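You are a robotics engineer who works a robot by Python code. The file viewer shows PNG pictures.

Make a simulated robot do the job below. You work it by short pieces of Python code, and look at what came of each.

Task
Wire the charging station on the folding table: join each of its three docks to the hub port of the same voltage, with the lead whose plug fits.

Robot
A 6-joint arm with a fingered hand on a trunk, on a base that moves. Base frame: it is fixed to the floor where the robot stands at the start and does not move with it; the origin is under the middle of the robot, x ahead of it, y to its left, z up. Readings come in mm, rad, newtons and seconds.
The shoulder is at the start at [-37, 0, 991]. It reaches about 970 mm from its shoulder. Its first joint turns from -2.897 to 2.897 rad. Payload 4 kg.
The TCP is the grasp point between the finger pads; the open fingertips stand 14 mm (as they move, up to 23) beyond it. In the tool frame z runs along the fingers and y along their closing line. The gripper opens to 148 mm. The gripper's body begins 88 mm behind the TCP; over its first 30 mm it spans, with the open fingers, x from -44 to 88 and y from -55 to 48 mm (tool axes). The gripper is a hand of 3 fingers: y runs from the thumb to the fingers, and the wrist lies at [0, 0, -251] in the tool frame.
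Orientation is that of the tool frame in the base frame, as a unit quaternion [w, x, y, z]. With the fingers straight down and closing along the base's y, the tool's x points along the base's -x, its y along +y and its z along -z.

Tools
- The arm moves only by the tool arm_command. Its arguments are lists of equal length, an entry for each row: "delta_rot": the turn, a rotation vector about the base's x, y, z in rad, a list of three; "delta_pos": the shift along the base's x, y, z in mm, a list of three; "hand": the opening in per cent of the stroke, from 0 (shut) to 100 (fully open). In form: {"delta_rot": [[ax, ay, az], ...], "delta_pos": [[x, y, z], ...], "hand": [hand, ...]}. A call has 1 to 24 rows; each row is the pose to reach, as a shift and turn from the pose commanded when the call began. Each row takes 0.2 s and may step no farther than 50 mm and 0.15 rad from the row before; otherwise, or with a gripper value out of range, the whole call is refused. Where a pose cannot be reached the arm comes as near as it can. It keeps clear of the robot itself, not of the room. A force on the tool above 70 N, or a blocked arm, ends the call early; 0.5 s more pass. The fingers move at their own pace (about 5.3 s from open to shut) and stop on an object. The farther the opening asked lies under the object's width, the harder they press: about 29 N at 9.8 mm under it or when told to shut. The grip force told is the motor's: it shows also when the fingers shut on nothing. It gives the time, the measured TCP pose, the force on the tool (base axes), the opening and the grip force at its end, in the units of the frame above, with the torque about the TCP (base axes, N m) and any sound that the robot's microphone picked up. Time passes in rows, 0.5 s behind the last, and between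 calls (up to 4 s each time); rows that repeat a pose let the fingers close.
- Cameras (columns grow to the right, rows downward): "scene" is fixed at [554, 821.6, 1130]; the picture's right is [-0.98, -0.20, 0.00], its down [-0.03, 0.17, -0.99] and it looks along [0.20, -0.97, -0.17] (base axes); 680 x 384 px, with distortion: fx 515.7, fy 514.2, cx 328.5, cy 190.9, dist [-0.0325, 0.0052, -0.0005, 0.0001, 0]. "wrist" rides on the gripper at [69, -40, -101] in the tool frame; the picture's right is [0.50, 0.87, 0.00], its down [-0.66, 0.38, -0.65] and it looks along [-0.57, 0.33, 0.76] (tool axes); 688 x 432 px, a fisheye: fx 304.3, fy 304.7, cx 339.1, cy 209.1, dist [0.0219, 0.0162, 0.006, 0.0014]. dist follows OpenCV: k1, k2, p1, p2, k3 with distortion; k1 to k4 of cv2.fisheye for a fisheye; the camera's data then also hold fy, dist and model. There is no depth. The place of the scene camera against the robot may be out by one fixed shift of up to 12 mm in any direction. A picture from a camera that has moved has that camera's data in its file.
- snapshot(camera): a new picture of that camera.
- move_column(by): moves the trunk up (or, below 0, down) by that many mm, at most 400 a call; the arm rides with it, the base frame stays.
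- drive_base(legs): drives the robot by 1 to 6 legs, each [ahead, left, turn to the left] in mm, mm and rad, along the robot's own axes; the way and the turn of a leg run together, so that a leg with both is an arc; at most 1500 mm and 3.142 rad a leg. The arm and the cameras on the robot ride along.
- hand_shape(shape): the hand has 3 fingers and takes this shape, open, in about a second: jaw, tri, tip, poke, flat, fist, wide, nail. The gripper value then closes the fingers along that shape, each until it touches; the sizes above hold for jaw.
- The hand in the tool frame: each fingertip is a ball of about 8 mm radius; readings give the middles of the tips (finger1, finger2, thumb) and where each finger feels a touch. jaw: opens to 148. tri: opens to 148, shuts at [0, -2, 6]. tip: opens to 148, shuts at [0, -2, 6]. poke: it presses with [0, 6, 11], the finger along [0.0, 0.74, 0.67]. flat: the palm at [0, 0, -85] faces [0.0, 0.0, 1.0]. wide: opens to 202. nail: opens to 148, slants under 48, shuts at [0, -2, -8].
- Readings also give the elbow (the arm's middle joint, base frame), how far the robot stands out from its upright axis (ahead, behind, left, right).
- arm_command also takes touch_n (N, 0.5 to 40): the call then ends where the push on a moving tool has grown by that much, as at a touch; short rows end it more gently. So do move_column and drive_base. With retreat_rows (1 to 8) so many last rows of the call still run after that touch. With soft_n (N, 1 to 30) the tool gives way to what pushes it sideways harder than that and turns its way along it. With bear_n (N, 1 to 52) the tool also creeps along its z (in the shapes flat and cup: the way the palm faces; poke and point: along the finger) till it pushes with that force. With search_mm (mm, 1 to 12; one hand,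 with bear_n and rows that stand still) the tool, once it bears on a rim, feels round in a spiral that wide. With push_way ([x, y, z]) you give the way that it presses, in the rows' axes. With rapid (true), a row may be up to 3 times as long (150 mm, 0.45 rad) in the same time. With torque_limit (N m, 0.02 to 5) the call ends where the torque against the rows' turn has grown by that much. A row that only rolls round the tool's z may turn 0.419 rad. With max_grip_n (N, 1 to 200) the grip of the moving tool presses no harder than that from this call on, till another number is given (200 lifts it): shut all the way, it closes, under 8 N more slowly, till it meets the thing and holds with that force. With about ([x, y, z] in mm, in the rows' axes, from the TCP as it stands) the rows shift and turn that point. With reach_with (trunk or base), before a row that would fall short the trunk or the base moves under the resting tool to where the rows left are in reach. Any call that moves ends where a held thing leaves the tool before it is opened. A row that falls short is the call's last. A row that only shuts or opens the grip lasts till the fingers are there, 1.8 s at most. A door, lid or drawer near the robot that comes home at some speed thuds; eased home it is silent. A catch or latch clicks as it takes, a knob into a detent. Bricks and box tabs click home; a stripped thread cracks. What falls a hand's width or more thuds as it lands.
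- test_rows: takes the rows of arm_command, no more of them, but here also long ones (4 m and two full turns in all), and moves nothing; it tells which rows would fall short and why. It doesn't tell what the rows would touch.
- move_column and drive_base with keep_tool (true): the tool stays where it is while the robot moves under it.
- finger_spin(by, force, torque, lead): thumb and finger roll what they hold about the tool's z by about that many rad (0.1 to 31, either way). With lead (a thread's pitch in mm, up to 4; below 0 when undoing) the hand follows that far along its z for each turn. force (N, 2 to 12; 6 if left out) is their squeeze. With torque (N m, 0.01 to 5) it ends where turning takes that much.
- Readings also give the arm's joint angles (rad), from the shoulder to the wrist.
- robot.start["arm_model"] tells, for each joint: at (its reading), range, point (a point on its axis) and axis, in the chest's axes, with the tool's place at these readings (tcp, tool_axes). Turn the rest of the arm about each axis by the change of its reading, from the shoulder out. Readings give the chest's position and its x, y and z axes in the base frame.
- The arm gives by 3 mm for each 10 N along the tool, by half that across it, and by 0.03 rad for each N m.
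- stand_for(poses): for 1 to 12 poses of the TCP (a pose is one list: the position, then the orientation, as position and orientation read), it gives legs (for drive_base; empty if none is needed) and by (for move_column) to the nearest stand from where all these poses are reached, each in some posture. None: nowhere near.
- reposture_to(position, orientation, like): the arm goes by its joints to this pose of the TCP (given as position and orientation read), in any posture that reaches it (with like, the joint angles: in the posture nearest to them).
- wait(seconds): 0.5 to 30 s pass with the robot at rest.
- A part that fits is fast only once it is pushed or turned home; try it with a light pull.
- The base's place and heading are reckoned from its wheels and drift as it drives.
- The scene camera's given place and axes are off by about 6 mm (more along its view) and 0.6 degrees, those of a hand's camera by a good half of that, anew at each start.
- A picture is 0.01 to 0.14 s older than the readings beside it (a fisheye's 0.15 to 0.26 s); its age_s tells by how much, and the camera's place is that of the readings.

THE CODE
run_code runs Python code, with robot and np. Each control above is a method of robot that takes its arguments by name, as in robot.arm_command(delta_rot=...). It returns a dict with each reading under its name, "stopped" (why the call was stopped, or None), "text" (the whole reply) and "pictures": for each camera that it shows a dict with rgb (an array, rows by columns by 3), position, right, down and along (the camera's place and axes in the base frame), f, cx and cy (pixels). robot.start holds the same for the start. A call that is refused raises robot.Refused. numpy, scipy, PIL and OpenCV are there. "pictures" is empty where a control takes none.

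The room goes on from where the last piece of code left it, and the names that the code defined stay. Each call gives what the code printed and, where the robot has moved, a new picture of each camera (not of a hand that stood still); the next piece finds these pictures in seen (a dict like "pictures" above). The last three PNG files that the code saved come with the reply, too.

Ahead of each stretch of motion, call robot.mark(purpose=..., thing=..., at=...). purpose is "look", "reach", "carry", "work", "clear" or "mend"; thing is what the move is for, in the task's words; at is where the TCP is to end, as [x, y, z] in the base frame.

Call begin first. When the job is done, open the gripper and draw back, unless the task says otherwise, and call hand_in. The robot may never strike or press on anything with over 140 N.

Request:
begin()

```text
The code runs in /workdir/runs/start0.
time: 0.0
position: [320.4, -128.6, 1089.6]
orientation: [0.0, 0.0, 1.0, 0.0]
wrist_force: [0.2, -0.5, -0.9]
torque: [-0.01, 0.05, -0.02]
grip_width: 147.8
gripper_force: 0.1
shape: jaw
fingertips: [[70.8, 40.4, 6.5], [-70.9, 41.1, 5.6], [1.0, -81.8, 5.6]]
joint angles: [0.429, -0.199, 0.0, 1.765, 0.086, 1.395, -2.007]
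elbow: [5.5, 14.9, 1360.5]
trunk travel left (down, up): [-140.0, 177.0]
robot x, y, heading: [0.1, 2.3, 0.003]
stands out: [403.0, 316.0, 330.0, 260.0]
chest position: [-66.8, -0.3, 997.6]
chest axes: [[0.9799, 0.0, -0.1997], [0.0, 1.0, 0.0], [0.1997, 0.0, 0.9799]]
at 0 s; pictures: scene, wrist
```

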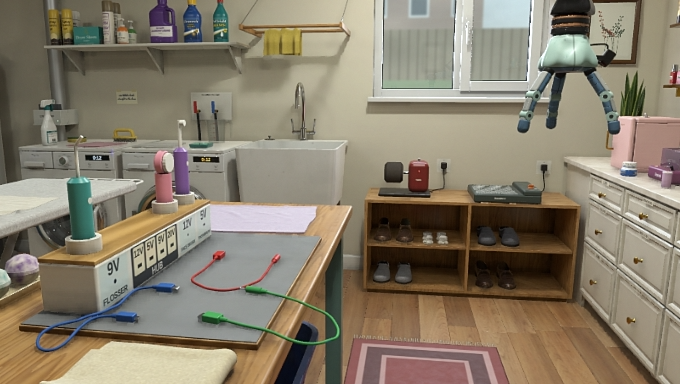

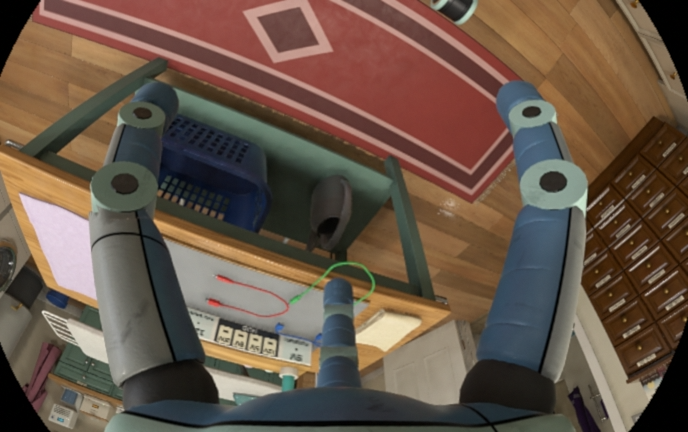

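```python
import numpy as np, cv2, json
from PIL import Image
print(robot.start.keys())
for k,v in robot.start.items():
    if k not in('pictures',): print(k, v)
for c,p in robot.start['pictures'].items():
    print(c,{k:v for k,v in p.items() if k!='rgb'})
print([m for m in dir(robot) if not m.startswith('_')])
im=robot.start['pictures']['scene']['rgb']
Image.fromarray(im[150:384,0:360]).resize((1440,936),Image.LANCZOS).save('a.png')
im=robot.start['pictures']['wrist']['rgb']
Image.fromarray(im[230:400,150:420]).resize((1350,850),Image.LANCZOS).save('b.png')
```

```text
dict_keys(['stopped', 'text', 'time', 'position', 'orientation', 'wrist_force', 'torque', 'grip_width', 'gripper_force', 'shape', 'fingertips', 'joint angles', 'elbow', 'trunk travel left (down, up)', 'robot x, y, heading', 'stands out', 'chest position', 'chest axes', 'pictures', 'arm_model'])
stopped None
text time: 0.0
position: [320.4, -128.6, 1089.6]
orientation: [0.0, 0.0, 1.0, 0.0]
wrist_force: [0.2, -0.5, -0.9]
torque: [-0.01, 0.05, -0.02]
grip_width: 147.8
gripper_force: 0.1
shape: jaw
fingertips: [[70.8, 40.4, 6.5], [-70.9, 41.1, 5.6], [1.0, -81.8, 5.6]]
joint angles: [0.429, -0.199, 0.0, 1.765, 0.086, 1.395, -2.007]
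elbow: [5.5, 14.9, 1360.5]
trunk travel left (down, up): [-140.0, 177.0]
robot x, y, heading: [0.1, 2.3, 0.003]
stands out: [403.0, 316.0, 330.0, 260.0]
chest position: [-66.8, -0.3, 997.6]
chest axes: [[0.9799, 0.0, -0.1997], [0.0, 1.0, 0.0], [0.1997, 0.0, 0.9799]]
time 0.0
position [320.4, -128.6, 1089.6]
orientation [0.0, 0.0, 1.0, 0.0]
wrist_force [0.2, -0.5, -0.9]
torque [-0.01, 0.05, -0.02]
grip_width 147.8
gripper_force 0.1
shape jaw
fingertips [[70.8, 40.4, 6.5], [-70.9, 41.1, 5.6], [1.0, -81.8, 5.6]]
joint angles [0.429, -0.199, 0.0, 1.765, 0.086, 1.395, -2.007]
elbow [5.5, 14.9, 1360.5]
trunk travel left (down, up) [-140.0, 177.0]
robot x, y, heading [0.1, 2.3, 0.003]
stands out [403.0, 316.0, 330.0, 260.0]
chest position [-66.8, -0.3, 997.6]
chest axes [[0.9799, 0.0, -0.1997], [0.0, 1.0, 0.0], [0.1997, 0.0, 0.9799]]
arm_model {'at': [0.4297, -0.19862, 0.0, 1.76366, 0.08482, 1.39382, -2.00783], 'range': [[-2.86234, 2.86234], [-1.46608, 2.05949], [0.0, 0.0], [0.03491, 2.56563], [-2.86234, 2.86234], [-2.00713, 2.00713], [-3.00197, 3.00197]], 'point': [[30.0, 0.0, -167.5], [30.0, 0.0, 0.0], [9.8, 9.2, 110.1], [-3.3, 15.3, 374.5], [97.0, -30.7, 413.2], [310.7, -128.6, 414.6], [324.7, -128.6, 346.0]], 'axis': [[0.0, 0.0, -1.0], [0.4167, 0.9091, 0.0], [0.0, 0.0, 0.0], [0.4167, 0.9091, 0.0], [0.909, -0.4167, 0.0058], [0.4147, 0.906, 0.0846], [0.1999, 0.0, -0.9798]], 'slides': [False, False, False, False, False, False, False], 'tcp': [360.8, -128.6, 168.9], 'tool_axes': [[-0.9798, 0.0, -0.1999], [0.0, 1.0, 0.0], [0.1999, 0.0, -0.9798]]}
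scene {'position': array([ 554. ,  821.6, 1130. ]), 'right': array([-0.9799, -0.1995,  0.    ]), 'down': array([-0.0341,  0.1677, -0.9852]), 'along': array([ 0.1965, -0.9654, -0.1712]), 'f': 515.7, 'cx': 328.5, 'cy': 190.9, 'fy': 514.2, 'dist': array([-0.0325,  0.0052, -0.0005,  0.0001,  0.    ]), 'model': 'radial', 'age_s': 0.1}
wrist {'position': array([ 251.8, -166.3, 1191.1]), 'right': array([-5.007e-01,  8.656e-01, -5.000e-04]), 'down': array([0.6547, 0.3791, 0.6539]), 'along': array([ 0.5662,  0.327 , -0.7566]), 'f': 304.3, 'cx': 339.1, 'cy': 209.1, 'fy': 304.7, 'dist': array([0.0219, 0.0162, 0.006 , 0.0014]), 'model': 'fisheye', 'age_s': 0.236}
['Refused', 'start']
at 0 s; pictures: a.png, b.png
```

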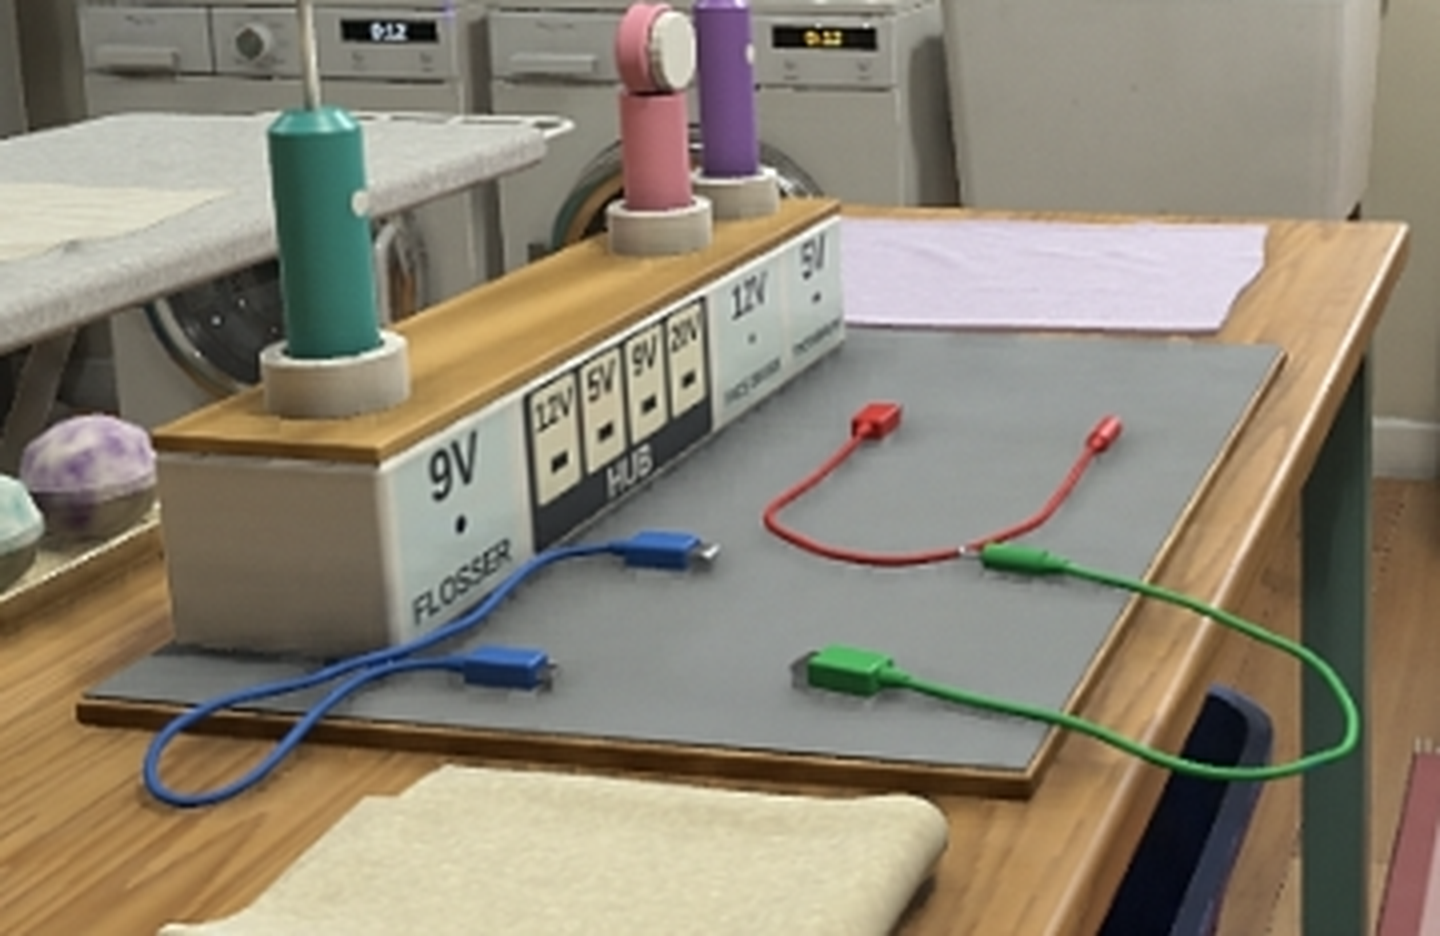

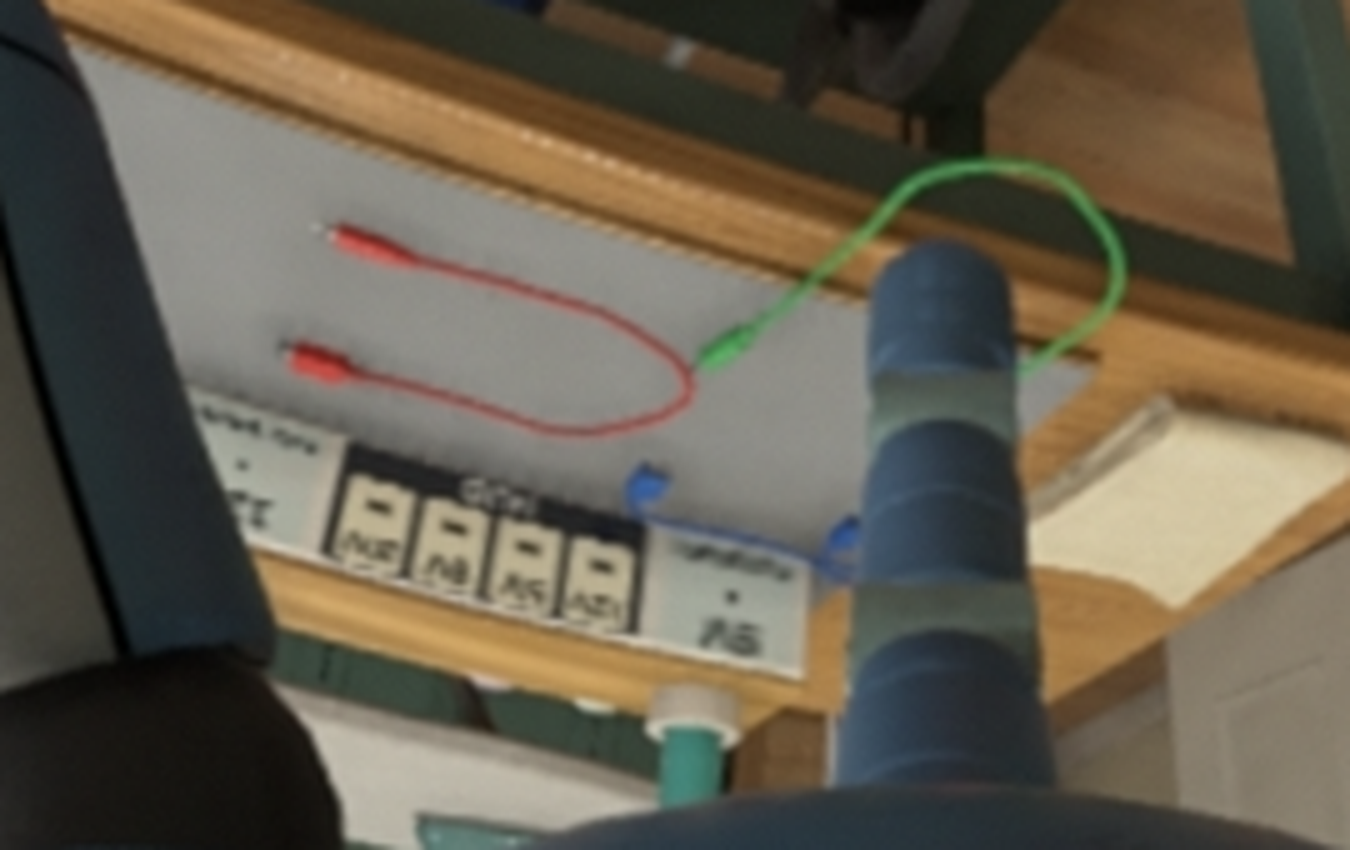

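```python
from scipy.spatial.transform import Rotation as Rot
from scipy.optimize import least_squares
np.set_printoptions(precision=2,suppress=True,linewidth=160)
def K(p): return np.array([[p['f'],0,p['cx']],[0,p.get('fy',p['f']),p['cy']],[0,0,1.]])
def Rc(p): return np.array([p['right'],p['down'],p['along']],float).T
def ray(p,uv):
    uv=np.array(uv,float).reshape(-1,1,2)
    if p['model']=='fisheye':
        x=(uv[:,0,0]-p['cx'])/p['f']; y=(uv[:,0,1]-p['cy'])/p['fy']
        td=np.hypot(x,y); t=td.copy(); k=p['dist']
        for i in range(20):
            t=td/(1+k[0]*t**2+k[1]*t**4+k[2]*t**6+k[3]*t**8)
        s=np.sin(t)/np.maximum(td,1e-9)
        d=np.stack([x*s,y*s,np.cos(t)],1)
    else:
        n=cv2.undistortPoints(uv,K(p),np.array(p['dist'],float)).reshape(-1,2)
        d=np.c_[n,np.ones(len(n))]; d/=np.linalg.norm(d,axis=1)[:,None]
    d=d@Rc(p).T
    return d[0] if len(d)==1 else d
def proj(p,X):
    X=np.array(X,float); sh=X.shape
    c=(X.reshape(-1,3)-p['position'])@Rc(p)
    k=p['dist']
    if p['model']=='fisheye':
        r=np.hypot(c[:,0],c[:,1]); t=np.arctan2(r,c[:,2])
        td=t*(1+k[0]*t**2+k[1]*t**4+k[2]*t**6+k[3]*t**8)
        x=c[:,0]*td/np.maximum(r,1e-9); y=c[:,1]*td/np.maximum(r,1e-9)
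    else:
        a=c[:,0]/c[:,2]; b=c[:,1]/c[:,2]; r2=a*a+b*b
        s=1+k[0]*r2+k[1]*r2**2+k[4]*r2**3
        x=a*s+2*k[2]*a*b+k[3]*(r2+2*a*a); y=b*s+k[2]*(r2+2*b*b)+2*k[3]*a*b
    return np.stack([x*p['f']+p['cx'],y*p['fy']+p['cy']],1).reshape(sh[:-1]+(2,))
def tri(obs):
    A=np.zeros((3,3));b=np.zeros(3)
    for p,uv in obs:
        d=ray(p,uv);M=np.eye(3)-np.outer(d,d);A+=M;b+=M@p['position']
    X=np.linalg.solve(A,b)
    return X,np.array([proj(p,X)-uv for p,uv in obs]).ravel()
def onplane(p,uv,z):
    d=ray(p,uv); return p['position']+d*((z-p['position'][2])/d[...,2])[...,None]
def crop(p,x0,y0,x1,y1,s,name,grid=True):
    im=p['rgb'] if isinstance(p,dict) else p
    a=cv2.resize(np.ascontiguousarray(im[y0:y1,x0:x1]),None,fx=s,fy=s,interpolation=cv2.INTER_CUBIC)
    if grid:
        st=10 if s>=4 else 20
        for x in range((x0//st+1)*st,x1,st):
            X=int((x-x0+.5)*s); cv2.line(a,(X,0),(X,8),(255,255,0),1); cv2.putText(a,str(x),(X-12,20),0,0.38,(255,255,0),1)
        for y in range((y0//st+1)*st,y1,st):
            Y=int((y-y0+.5)*s); cv2.line(a,(0,Y),(8,Y),(255,255,0),1); cv2.putText(a,str(y),(10,Y+4),0,0.38,(255,255,0),1)
    Image.fromarray(a).save(name); return a
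S0=robot.start['pictures']['scene'];W0=robot.start['pictures']['wrist']
sa=lambda x,y:(x/4-.5+.125,150+y/4-.5+.125)
wb=lambda x,y:(150+x/5-.4,230+y/5-.4)
pts={'9V':((461,524),(731,597)),'h12':((560,462),(603,567)),'h5':((605,431),(528,547)),'h9':((649,403),(454,527)),'h20':((688,377),(379,507)),'12V':((752,339),(242,465)),
'redA':((877,420),(318,362)),'redB':((1104,435),(365,245)),'grnB':((1015,558),(725,352)),'blue1':((660,551),(648,487)),'matcorner':((1030,770),(1095,365)),'sttopL':((380,465),(805,680))}
for k,(a,b) in pts.items(): print(k,*tri([(S0,sa(*a)),(W0,wb(*b))]))
```

```text
9V [1030.5   139.91  849.05] [ 1.7   3.6  -0.63  2.01]
h12 [1034.06   63.5   849.62] [ 1.58  3.4  -0.68  2.11]
h5 [1037.85   20.22  849.33] [ 1.66  3.63 -0.78  2.38]
h9 [1039.85  -22.18  849.75] [ 1.63  3.6  -0.83  2.48]
h20 [1042.58  -64.42  850.46] [ 1.56  3.49 -0.86  2.51]
12V [1047.6  -141.49  849.83] [ 1.37  3.11 -0.86  2.41]
redA [ 970.19 -122.31  815.97] [ 1.72  3.36 -1.09  2.72]
redB [ 850.21 -124.78  815.33] [ 1.93  3.23 -1.34  2.96]
grnB [835.23  47.83 816.18] [ 2.26  3.56 -1.19  2.67]
blue1 [986.79  68.48 816.02] [ 1.54  2.96 -0.69  1.87]
matcorner [770.73 211.81 806.64] [ 3.5   4.6  -1.42  2.8 ]
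sttopL [1028.44  188.39  889.54] [ 1.48  3.36 -0.47  1.75]
at 0 s; pictures: none, as the robot has not moved
```

```python
def snap(c,n=1):
    ps=[robot.snapshot(camera=c) for i in range(n)]
    ps=[p['pictures'][c] if 'pictures' in p else p for p in ps]
    p=dict(ps[-1]); p['rgb']=np.mean([q['rgb'].astype(float) for q in ps],0).round().astype(np.uint8); return p
S0=snap('scene',6); W0=snap('wrist',6)
crop(S0,500,0,640,145,7,'a.png')
crop(S0,100,240,300,335,7,'b.png')
crop(W0,0,0,688,432,2,'c.png')
```

```text
at 0 s; pictures: a.png, b.png, c.png
```

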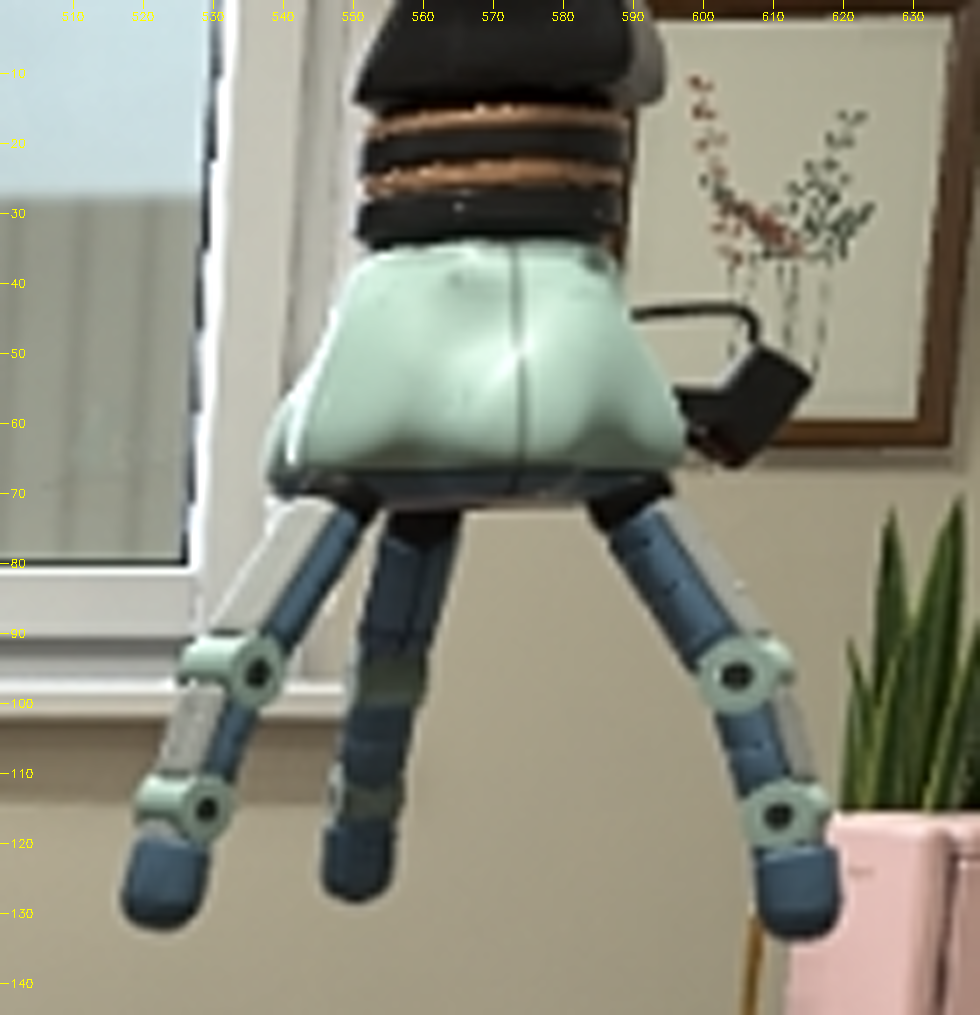

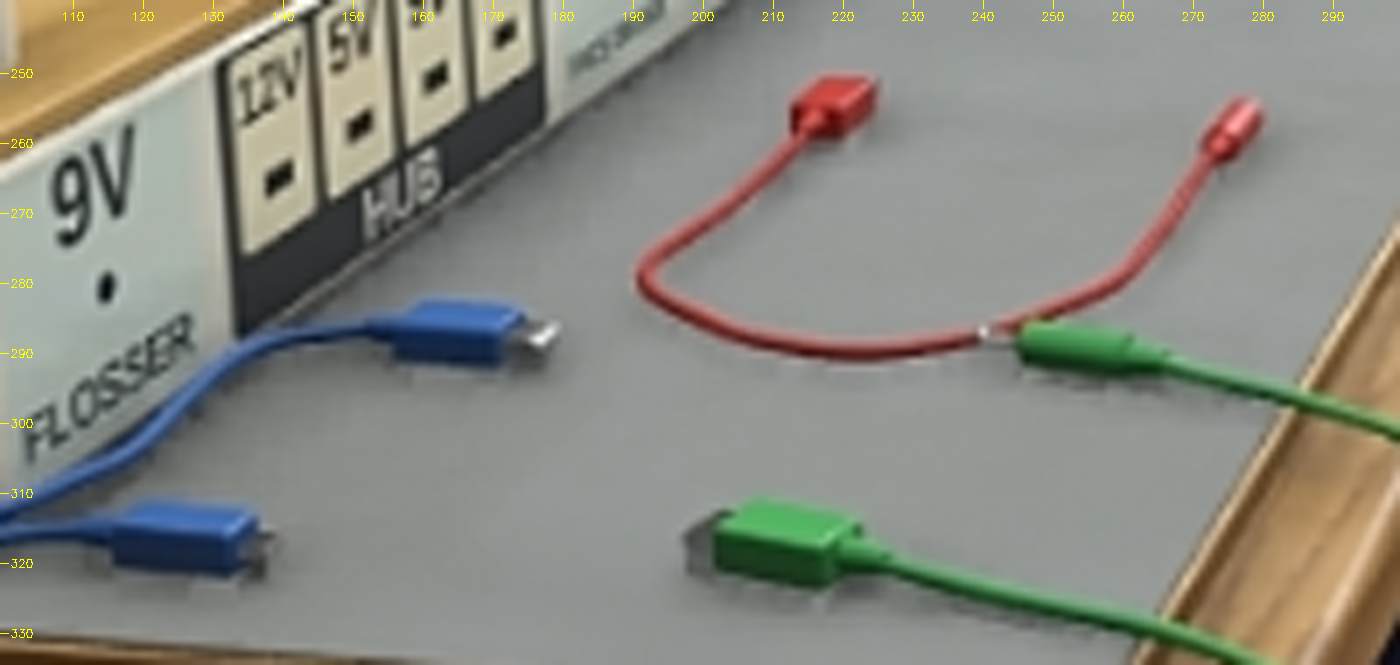

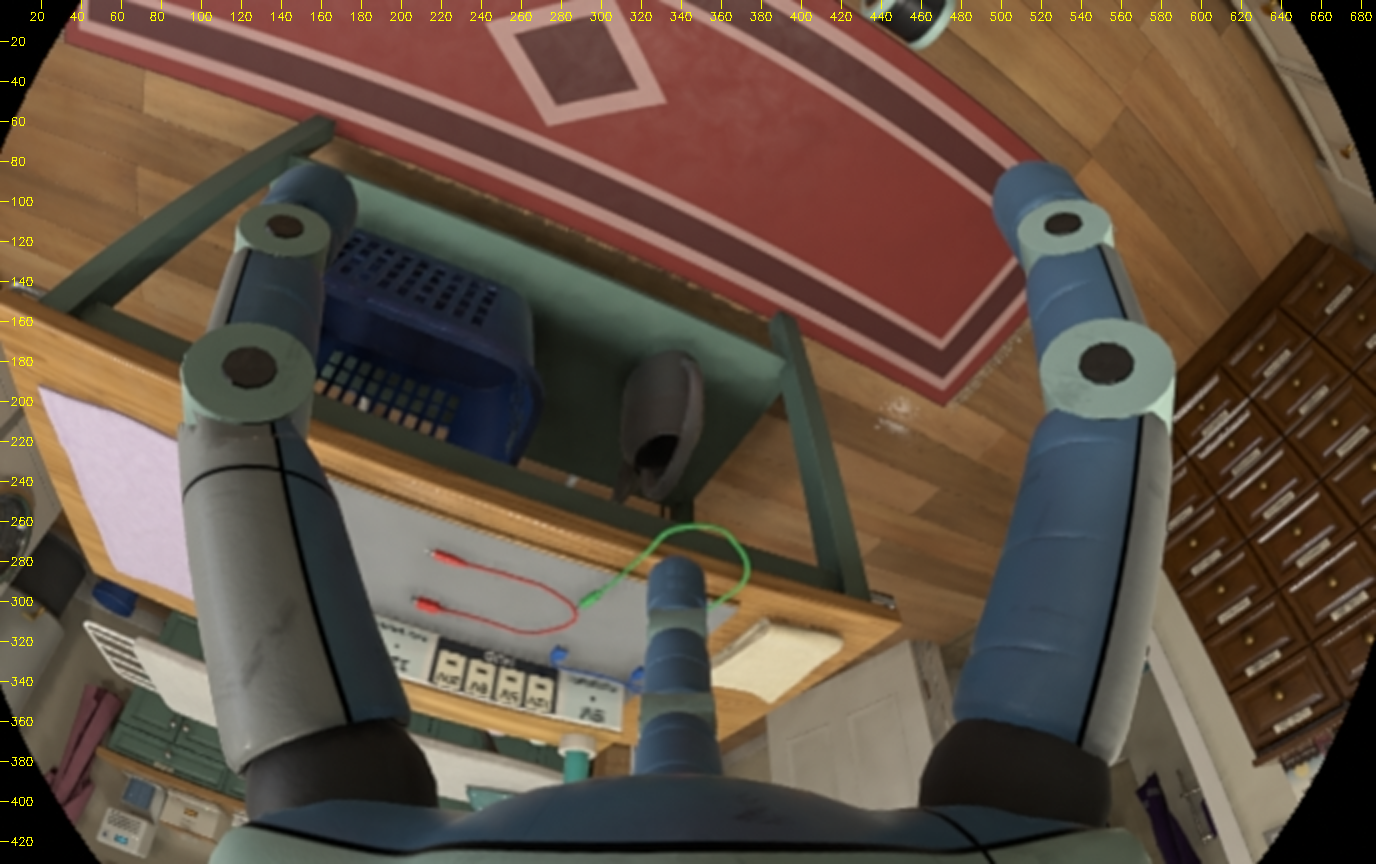

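```python
print('wheel',onplane(W0,(460,22),0),onplane(W0,(460,10),40))
print('legs',onplane(W0,(162,60),0),onplane(W0,(392,158),0))
for uv in [(351,207),(262,384)]: print('edge',onplane(S0,uv,800))
for k,uv in dict(gA=(211.5,317),b2=(125,316.5),b1=(164.5,287),gB=(253,289),rA=(219,255),rB=(276,258),d5=(204,224)).items(): print(k,onplane(S0,uv,820 if k!='d5' else 855))
def Rtool(psi,tilt=0,tilt_az=None):
    # psi: azimuth (deg) of camera view / finger2 ; tilt: tool z leans toward azimuth tilt_az (hand body leans back)
    R0=np.diag([-1.,1,-1]); R=Rot.from_euler('z',psi-30,degrees=True).as_matrix()@R0
    a=np.radians(psi if tilt_az is None else tilt_az)
    ax=np.array([np.sin(a),-np.cos(a),0])
    return Rot.from_rotvec(ax*np.radians(tilt)).as_matrix()@R
def quat(R):
    q=Rot.from_matrix(R).as_quat(); return [q[3],q[0],q[1],q[2]]
def Rq(q): return Rot.from_quat([q[1],q[2],q[3],q[0]]).as_matrix()
print(Rtool(0,30))
P=[[1030,140,850]+quat(Rtool(3,25)),[1045,-240,850]+quat(Rtool(3,25)),[985,200,820]+quat(Rtool(-180,0)),[985,68,820]+quat(Rtool(-180,0)),[835,48,820]+quat(Rtool(-40,30)),[850,-125,820]+quat(Rtool(-85,30)),[970,-125,820]+quat(Rtool(-85,30))]
print(robot.stand_for(poses=[[float(x) for x in p] for p in P]))
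```

```text
wheel [103.97 276.45   0.  ] [ 73.16 233.9   40.  ]
legs [ 803.83 -698.4     0.  ] [753.43 403.62   0.  ]
edge [ 803.35 -760.77  800.  ]
edge [742.72 289.39 800.  ]
gA [862.12 163.35 820.  ]
b2 [986.82 188.54 820.  ]
b1 [991.85  64.4  820.  ]
gB [841.73  42.19 820.  ]
rA [ 976.12 -128.49  820.  ]
rB [ 855.73 -132.62  820.  ]
d5 [1059.26 -239.94  855.  ]
[[-0.75  0.43  0.5 ]
 [ 0.5   0.87  0.  ]
 [-0.43  0.25 -0.87]]
{'stopped': None, 'text': 'legs: None\nby: None', 'legs': None, 'by': None, 'pictures': {}}
at 0 s; pictures: scene, wrist
```

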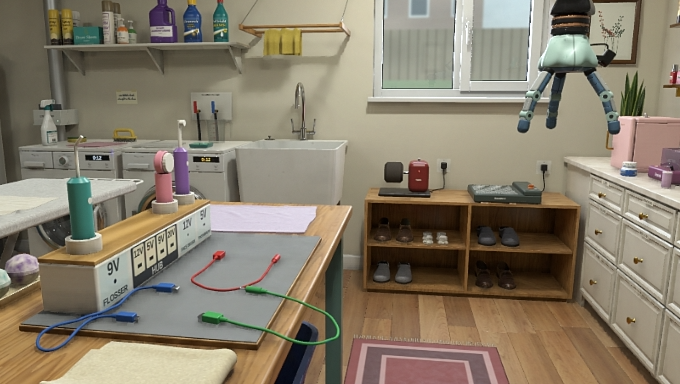

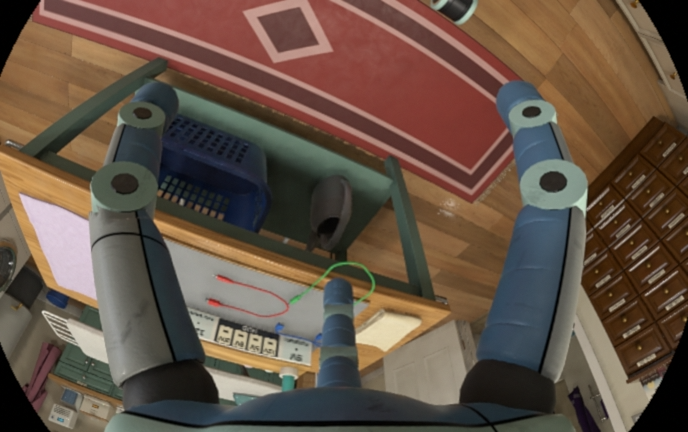

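```python
for p in P: print(p[:3],robot.stand_for(poses=[[float(x) for x in p]])['text'].replace('\n',' '))
AM=robot.start['arm_model']
def fk(q,chest,axes):
    R=np.eye(3);t=np.zeros(3);pts=[]
    for i in range(7):
        a=np.array(AM['axis'][i]);p=np.array(AM['point'][i]); pts.append(R@p+t)
        if i==2: continue
        Ri=Rot.from_rotvec(a/np.linalg.norm(a)*(q[i]-AM['at'][i])).as_matrix()
        t=t+R@(p-Ri@p); R=R@Ri
    A=np.array(axes).T
    return chest+A@(R@np.array(AM['tcp'])+t),A@R@np.array(AM['tool_axes']).T,chest+np.array(pts)@A.T
lo=np.array([r[0] for r in AM['range']]);hi=np.array([r[1] for r in AM['range']]);lo[2]=-1e-6;hi[2]=1e-6
def ik(p,R,q0,chest,axes):
    f=lambda q:(lambda o:np.r_[o[0]-p,300*Rot.from_matrix(o[1]@R.T).as_rotvec()])(fk(q,chest,axes))
    s=least_squares(f,np.clip(q0,lo+1e-7,hi-1e-7),bounds=(lo,hi)); return s.x,np.linalg.norm(s.fun)
st=robot.start
print(fk(st['joint angles'],np.array(st['chest position']),st['chest axes']))
for bx in (350,420,480):
    print(bx)
    for p in P:
        q0=np.array(st['joint angles']);q0[6]=0
        print(p[:3],*ik(np.array(p[:3]),Rq(p[3:]),q0,np.array(st['chest position'])+[bx,0,0],st['chest axes']))
```

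```text
[1030, 140, 850] legs: [[900.0, 750.0, 0.0]] by: 100.0
[1045, -240, 850] legs: None by: None
[985, 200, 820] legs: [[900.0, 750.0, 0.0]] by: 0.0
[985, 68, 820] legs: [[975.0, 675.0, 0.0], [0.0, 0.0, -1.047]] by: 100.0
[835, 48, 820] legs: [[825.0, 750.0, 0.0]] by: 0.0
[850, -125, 820] legs: None by: None
[970, -125, 820] legs: None by: None
(array([ 320.04, -128.14, 1090.72]), array([[-1.,  0., -0.],
       [ 0.,  1.,  0.],
       [ 0.,  0., -1.]]), array([[ -70.85,   -0.3 ,  827.48],
       [ -37.4 ,   -0.3 ,  991.61],
       [ -35.26,    8.9 , 1103.53],
       [   4.61,   15.04, 1365.25],
       [ 110.67,  -30.91, 1383.02],
       [ 320.38, -128.66, 1341.48],
       [ 320.29, -128.51, 1271.47]]))
350
[1030, 140, 850] [-0.23  0.65  0.    1.23 -0.19  0.64 -0.76] 5.261812779348975e-05
[1045, -240, 850] [ 0.39  0.81  0.    0.93  0.34  0.84 -1.65] 0.0068897298221047825
[985, 200, 820] [-0.3   0.94  0.    0.68 -0.06  1.33  2.41] 1.1324691469849566
[985, 68, 820] [-0.11  0.82  0.    0.91 -0.02  1.21  2.21] 0.034110784904557434
[835, 48, 820] [-0.31  0.32  0.    2.02 -1.07  0.57  0.86] 9.825964626291473e-05
[850, -125, 820] [-0.    0.47  0.    1.72 -0.72  0.85  0.95] 5.4199854583809914e-05
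[970, -125, 820] [-0.    0.76  0.    1.14 -0.6   1.08  0.73] 0.002891320094006592
420
[1030, 140, 850] [-0.26  0.48  0.    1.56 -0.28  0.49 -0.64] 5.021382775613533e-05
[1045, -240, 850] [ 0.43  0.61  0.    1.33  0.45  0.67 -1.82] 7.356956386712335e-05
[985, 200, 820] [-0.34  0.69  0.    1.19 -0.07  1.08  2.46] 9.176292008365985e-05
[985, 68, 820] [-0.12  0.6   0.    1.34 -0.03  1.    2.23] 5.376783744840357e-05
[835, 48, 820] [-0.36  0.21  0.    2.24 -1.22  0.56  1.08] 0.00010717412990165081
[850, -125, 820] [-0.    0.33  0.    1.98 -0.81  0.76  1.08] 4.9750477841495244e-05
[970, -125, 820] [-0.    0.57  0.    1.5  -0.67  0.93  0.86] 5.026448381220978e-05
480
[1030, 140, 850] [-0.29  0.35  0.    1.8  -0.39  0.39 -0.49] 5.917186130742311e-05
[1045, -240, 850] [ 0.48  0.48  0.    1.58  0.57  0.58 -1.99] 0.00010333150374383041
[985, 200, 820] [-0.37  0.54  0.    1.48 -0.09  0.94  2.51] 6.864768188757145e-05
[985, 68, 820] [-0.13  0.46  0.    1.62 -0.03  0.87  2.25] 8.05675297593137e-05
[835, 48, 820] [-0.43  0.12  0.    2.42 -1.31  0.57  1.26] 3.5206576507148384e-05
[850, -125, 820] [-0.    0.23  0.    2.19 -0.9   0.69  1.19] 5.963310568440496e-05
[970, -125, 820] [-0.    0.45  0.    1.76 -0.74  0.84  0.97] 5.543521003554166e-05
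at 0 s; pictures: scene, wrist
```

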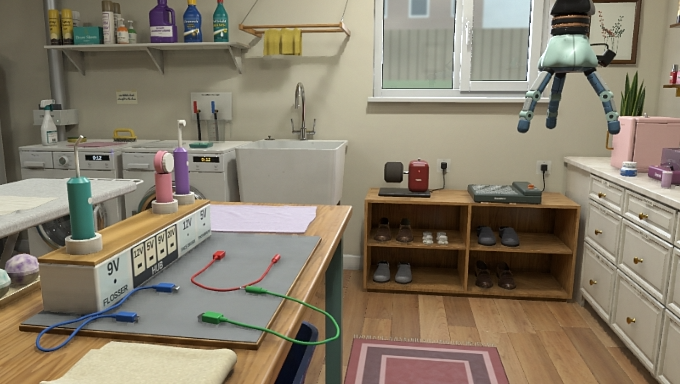

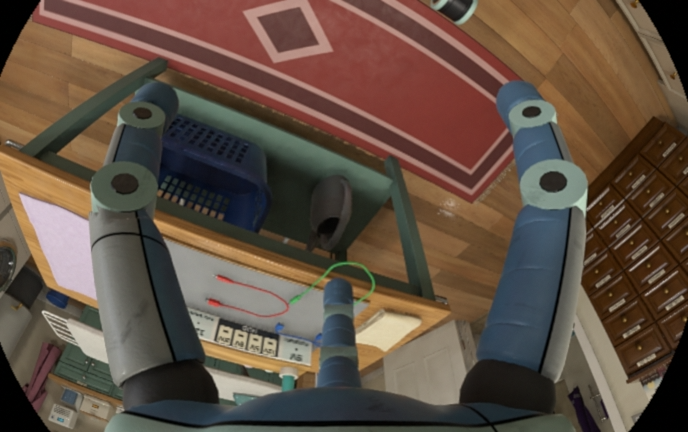

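```python
robot.mark(purpose='reach',thing='charging station on the folding table',at=[750,-128,1090])
r=robot.drive_base(legs=[[430,0,0]])
print(r['text'])
W1=snap('wrist',4);S1=snap('scene',4)
crop(W1,0,0,688,432,2,'c.png')
```

```text
time: 2.9
position: [743.6, -119.5, 1090.7]
orientation: [0.0, -0.01, 1.0, 0.0]
wrist_force: [-0.3, -0.5, -0.6]
torque: [-0.01, -0.03, 0.01]
grip_width: 147.8
gripper_force: 0.2
shape: jaw
fingertips: [[70.8, 40.4, 6.5], [-70.9, 41.1, 5.6], [1.0, -81.8, 5.6]]
joint angles: [0.429, -0.199, 0.0, 1.765, 0.086, 1.395, -2.007]
elbow: [426.6, 20.3, 1366.0]
trunk travel left (down, up): [-140.0, 177.0]
robot x, y, heading: [425.3, 2.7, 0.018]
stands out: [404.0, 316.0, 330.0, 260.0]
chest position: [354.1, 2.0, 997.4]
chest axes: [[0.9796, 0.0184, -0.2], [-0.0188, 0.9998, -0.0001], [0.2, 0.0038, 0.9798]]
at 3 s; pictures: scene, wrist, c.png
```

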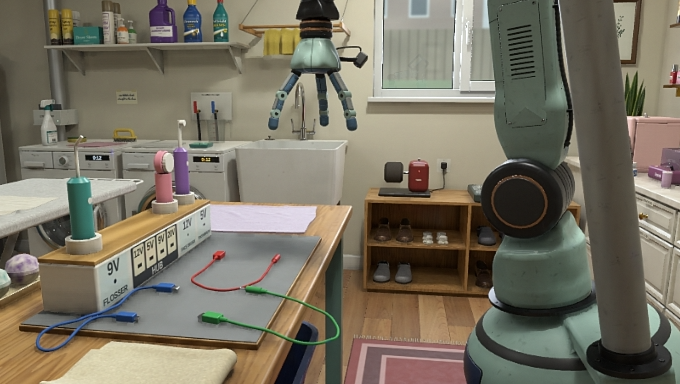

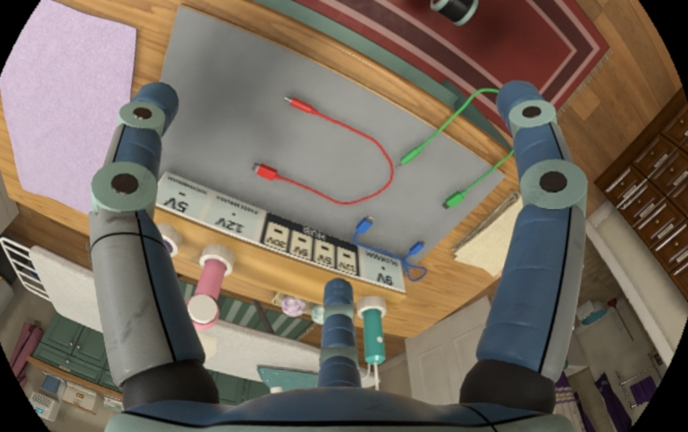

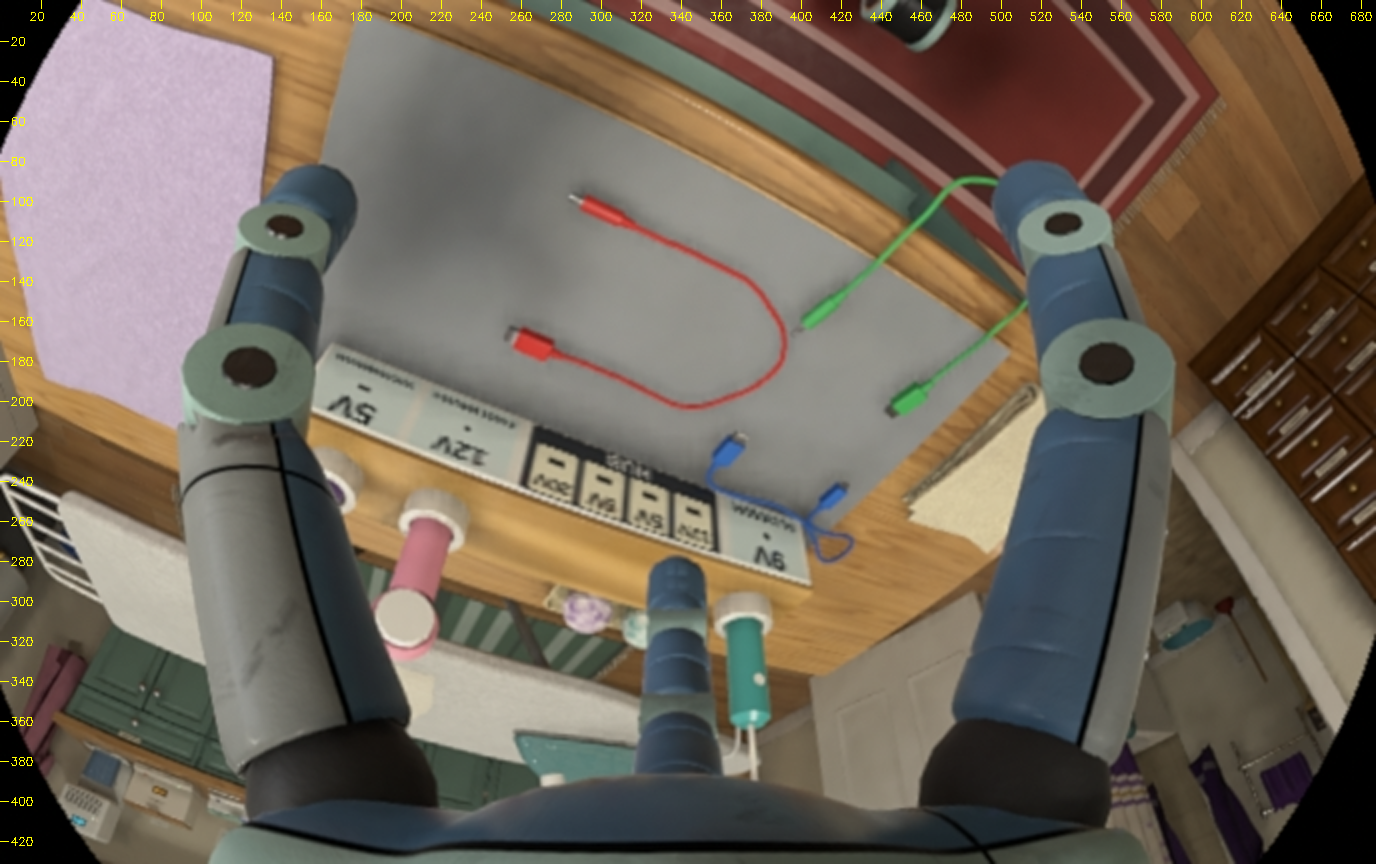

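```python
crop(W1,245,85,425,185,8,'a.png')
crop(W1,340,180,480,290,9,'b.png')
crop(W1,160,165,400,290,6,'c.png')
print({k:v for k,v in W1.items() if k!='rgb'}, r['orientation'],r['position'])
print(repr(W1['right'].tolist()),W1['position'].tolist())
```

```text
{'position': array([ 676.8, -157.8, 1190.9]), 'right': array([-0.52,  0.86, -0.  ]), 'down': array([0.65, 0.39, 0.65]), 'along': array([ 0.56,  0.34, -0.76]), 'f': 304.3, 'cx': 339.1, 'cy': 209.1, 'fy': 304.7, 'dist': array([0.02, 0.02, 0.01, 0.  ]), 'model': 'fisheye', 'age_s': 0.233} [0.0, -0.01, 1.0, 0.0] [743.6, -119.5, 1090.7]
[-0.5155, 0.8569, -0.0011] [676.8, -157.8, 1190.9]
at 3 s; pictures: a.png, b.png, c.png
```

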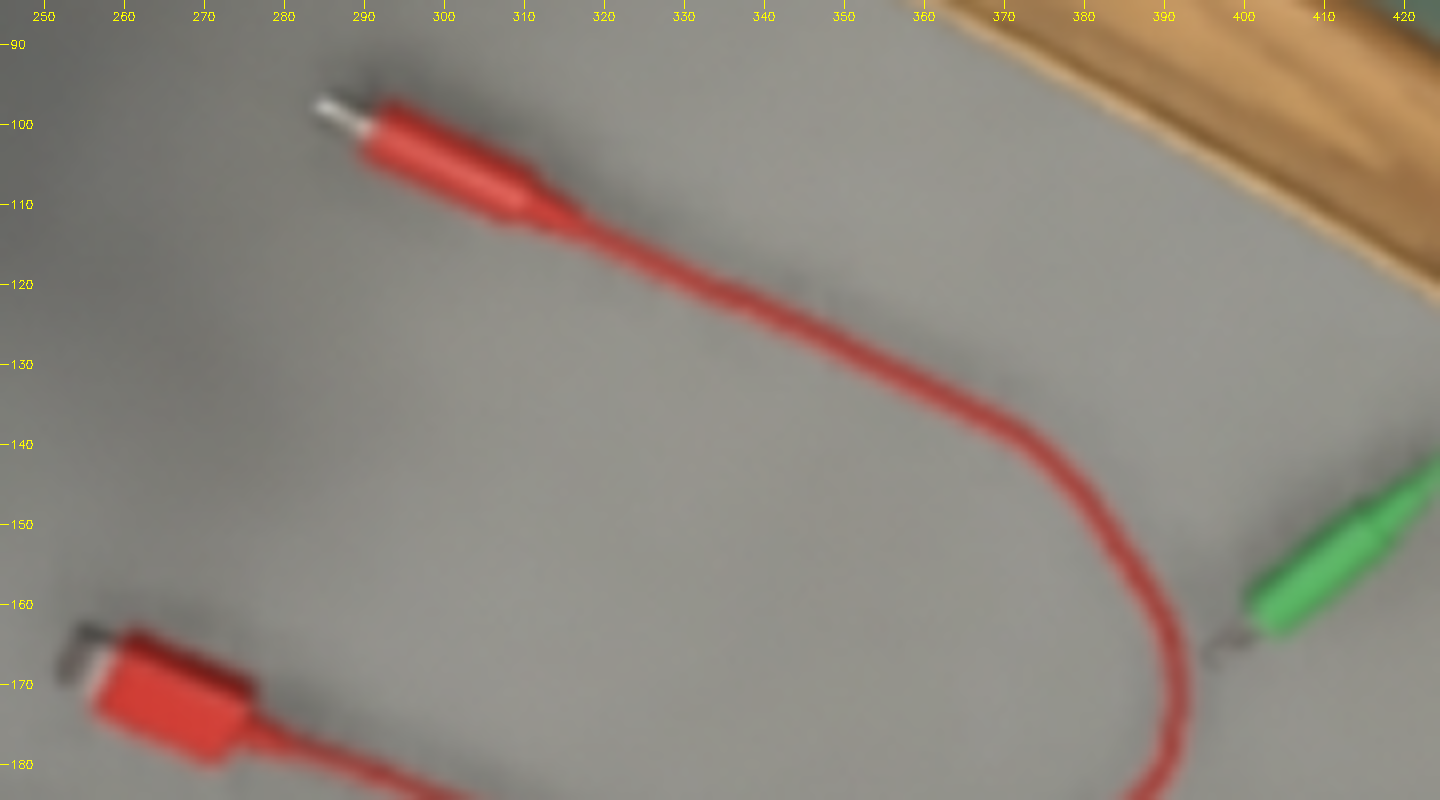

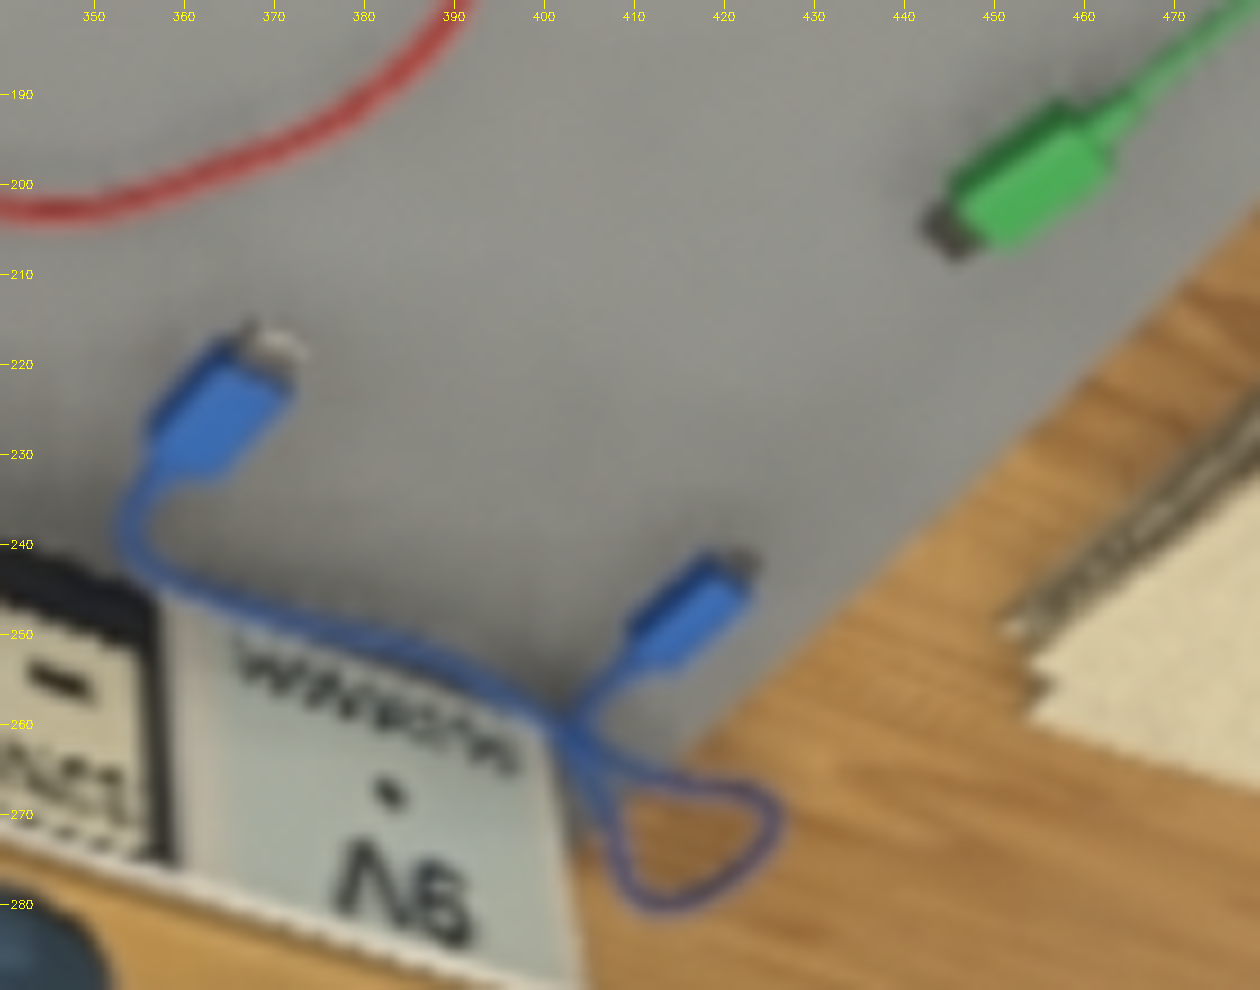

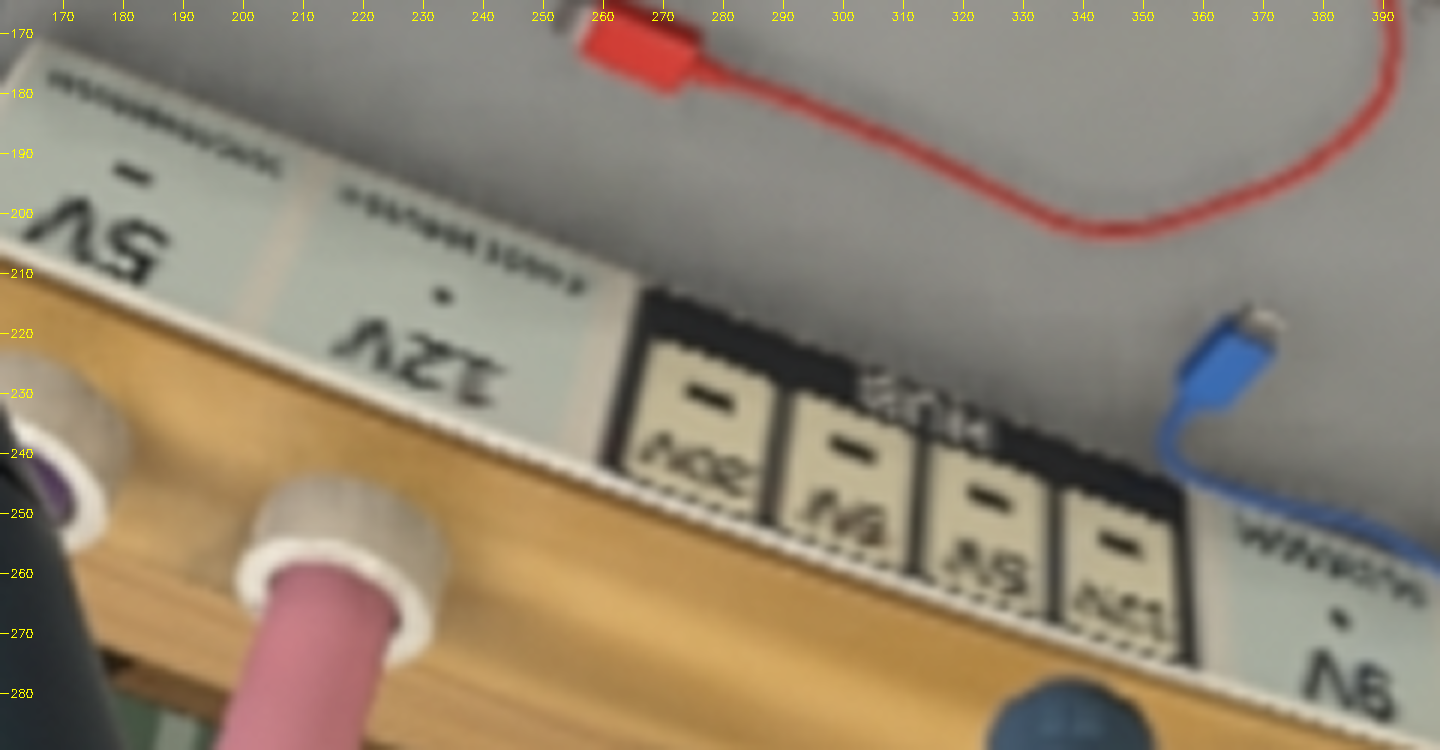

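```python
def G(al,th=57): return Rtool(al-120,th,al)
ch=np.array(r['chest position']);ax=r['chest axes']
tests=[([1015,140,855],3),([1020,0,855],3),([1035,-240,855],3),([976,-125,825],-85),([856,-130,825],-85),([840,42,825],-20),([860,163,825],-25),([987,188,825],0),([850,-200,825],90),([950,50,825],90),([850,0,930],-45)]
for dz in (0,100,170):
    print(dz)
    for p,al in tests:
        print(p,al,*ik(np.array(p),G(al),np.array([0,.4,0,1.9,-np.radians(al),-.7,1.]),ch+[0,0,dz],ax))
```

```text
0
[1015, 140, 855] 3 [-0.28  0.41  0.    2.05  0.45 -0.55  0.74] 7.727065162790037e-05
[1020, 0, 855] 3 [ 0.05  0.38  0.    2.09 -0.15 -0.53  1.14] 9.109346061642082e-05
[1035, -240, 855] 3 [ 0.55  0.55  0.    1.79 -1.07 -0.62  1.79] 0.0001485962534595037
[976, -125, 825] -85 [-0.12  0.71  0.    1.49  2.   -1.21  0.24] 5.278431503216621e-05
[856, -130, 825] -85 [-0.15  0.5   0.    1.97  1.9  -1.12  0.53] 5.782457099730562e-05
[840, 42, 825] -20 [-0.39  0.31  0.    2.55  0.82 -0.98  0.91] 0.11515321019912295
[860, 163, 825] -25 [-0.7   0.44  0.    2.25  1.33 -1.02  0.66] 5.187342062002573e-05
[987, 188, 825] 0 [-0.42  0.48  0.    2.06  0.68 -0.68  0.66] 6.500695870654791e-05
[850, -200, 825] 90 [ 0.75  0.86  0.    1.28 -2.36 -1.69  1.59] 8.778433291488897e-05
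[950, 50, 825] 90 [ 0.3   0.74  0.    1.45 -2.12 -1.37  1.78] 6.126676925571614e-05
[850, 0, 930] -45 [-0.44  0.09  0.    2.32  1.59 -0.99  0.38] 5.246291463527833e-05
100
[1015, 140, 855] 3 [-0.27  0.65  0.    2.01  0.33 -0.73  0.88] 5.791082690238529e-05
[1020, 0, 855] 3 [ 0.05  0.63  0.    2.05 -0.11 -0.74  1.09] 4.637149799501062e-05
[1035, -240, 855] 3 [ 0.53  0.76  0.    1.76 -0.86 -0.71  1.54] 0.0001300474750253308
[976, -125, 825] -85 [-0.12  0.91  0.    1.43  1.94 -1.15  0.38] 5.655963466554626e-05
[856, -130, 825] -85 [-0.14  0.74  0.    1.91  1.81 -1.07  0.72] 6.621678309104202e-05
[840, 42, 825] -20 [-0.36  0.67  0.    2.47  0.69 -1.18  1.12] 0.00011140013007722254
[860, 163, 825] -25 [-0.67  0.72  0.    2.18  1.18 -1.07  0.9 ] 3.299084830770984e-05
[987, 188, 825] 0 [-0.41  0.73  0.    2.    0.54 -0.83  0.83] 4.477485480908522e-05
[850, -200, 825] 90 [ 0.73  1.05  0.    1.21 -2.35 -1.59  1.52] 9.281932579242144e-05
[950, 50, 825] 90 [ 0.29  0.93  0.    1.38 -2.08 -1.3   1.67] 8.561833758919685e-05
[850, 0, 930] -45 [-0.41  0.36  0.    2.34  1.37 -1.    0.73] 8.037794106846928e-05
170
[1015, 140, 855] 3 [-0.26  0.83  0.    1.94  0.29 -0.83  0.93] 5.312413347513737e-05
[1020, 0, 855] 3 [ 0.05  0.81  0.    1.98 -0.1  -0.85  1.08] 4.653427673552056e-05
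[1035, -240, 855] 3 [ 0.52  0.92  0.    1.68 -0.78 -0.76  1.44] 7.379210345308864e-05
[976, -125, 825] -85 [-0.12  1.07  0.    1.33  1.92 -1.13  0.44] 6.003493563959432e-05
[856, -130, 825] -85 [-0.14  0.92  0.    1.82  1.76 -1.05  0.81] 6.160207693966824e-05
[840, 42, 825] -20 [-0.35  0.9   0.    2.36  0.65 -1.27  1.2 ] 7.75590874633551e-05
[860, 163, 825] -25 [-0.64  0.91  0.    2.09  1.11 -1.11  1.  ] 5.228520959611773e-05
[987, 188, 825] 0 [-0.39  0.91  0.    1.91  0.49 -0.91  0.89] 5.998327406734996e-05
[850, -200, 825] 90 [ 0.71  1.21  0.    1.1  -2.34 -1.55  1.49] 0.00011612436691369203
[950, 50, 825] 90 [ 0.28  1.09  0.    1.28 -2.06 -1.27  1.61] 9.012704356747871e-05
[850, 0, 930] -45 [-0.4   0.57  0.    2.31  1.25 -1.04  0.93] 9.497103844530305e-05
at 3 s; pictures: none, as the robot has not moved
```

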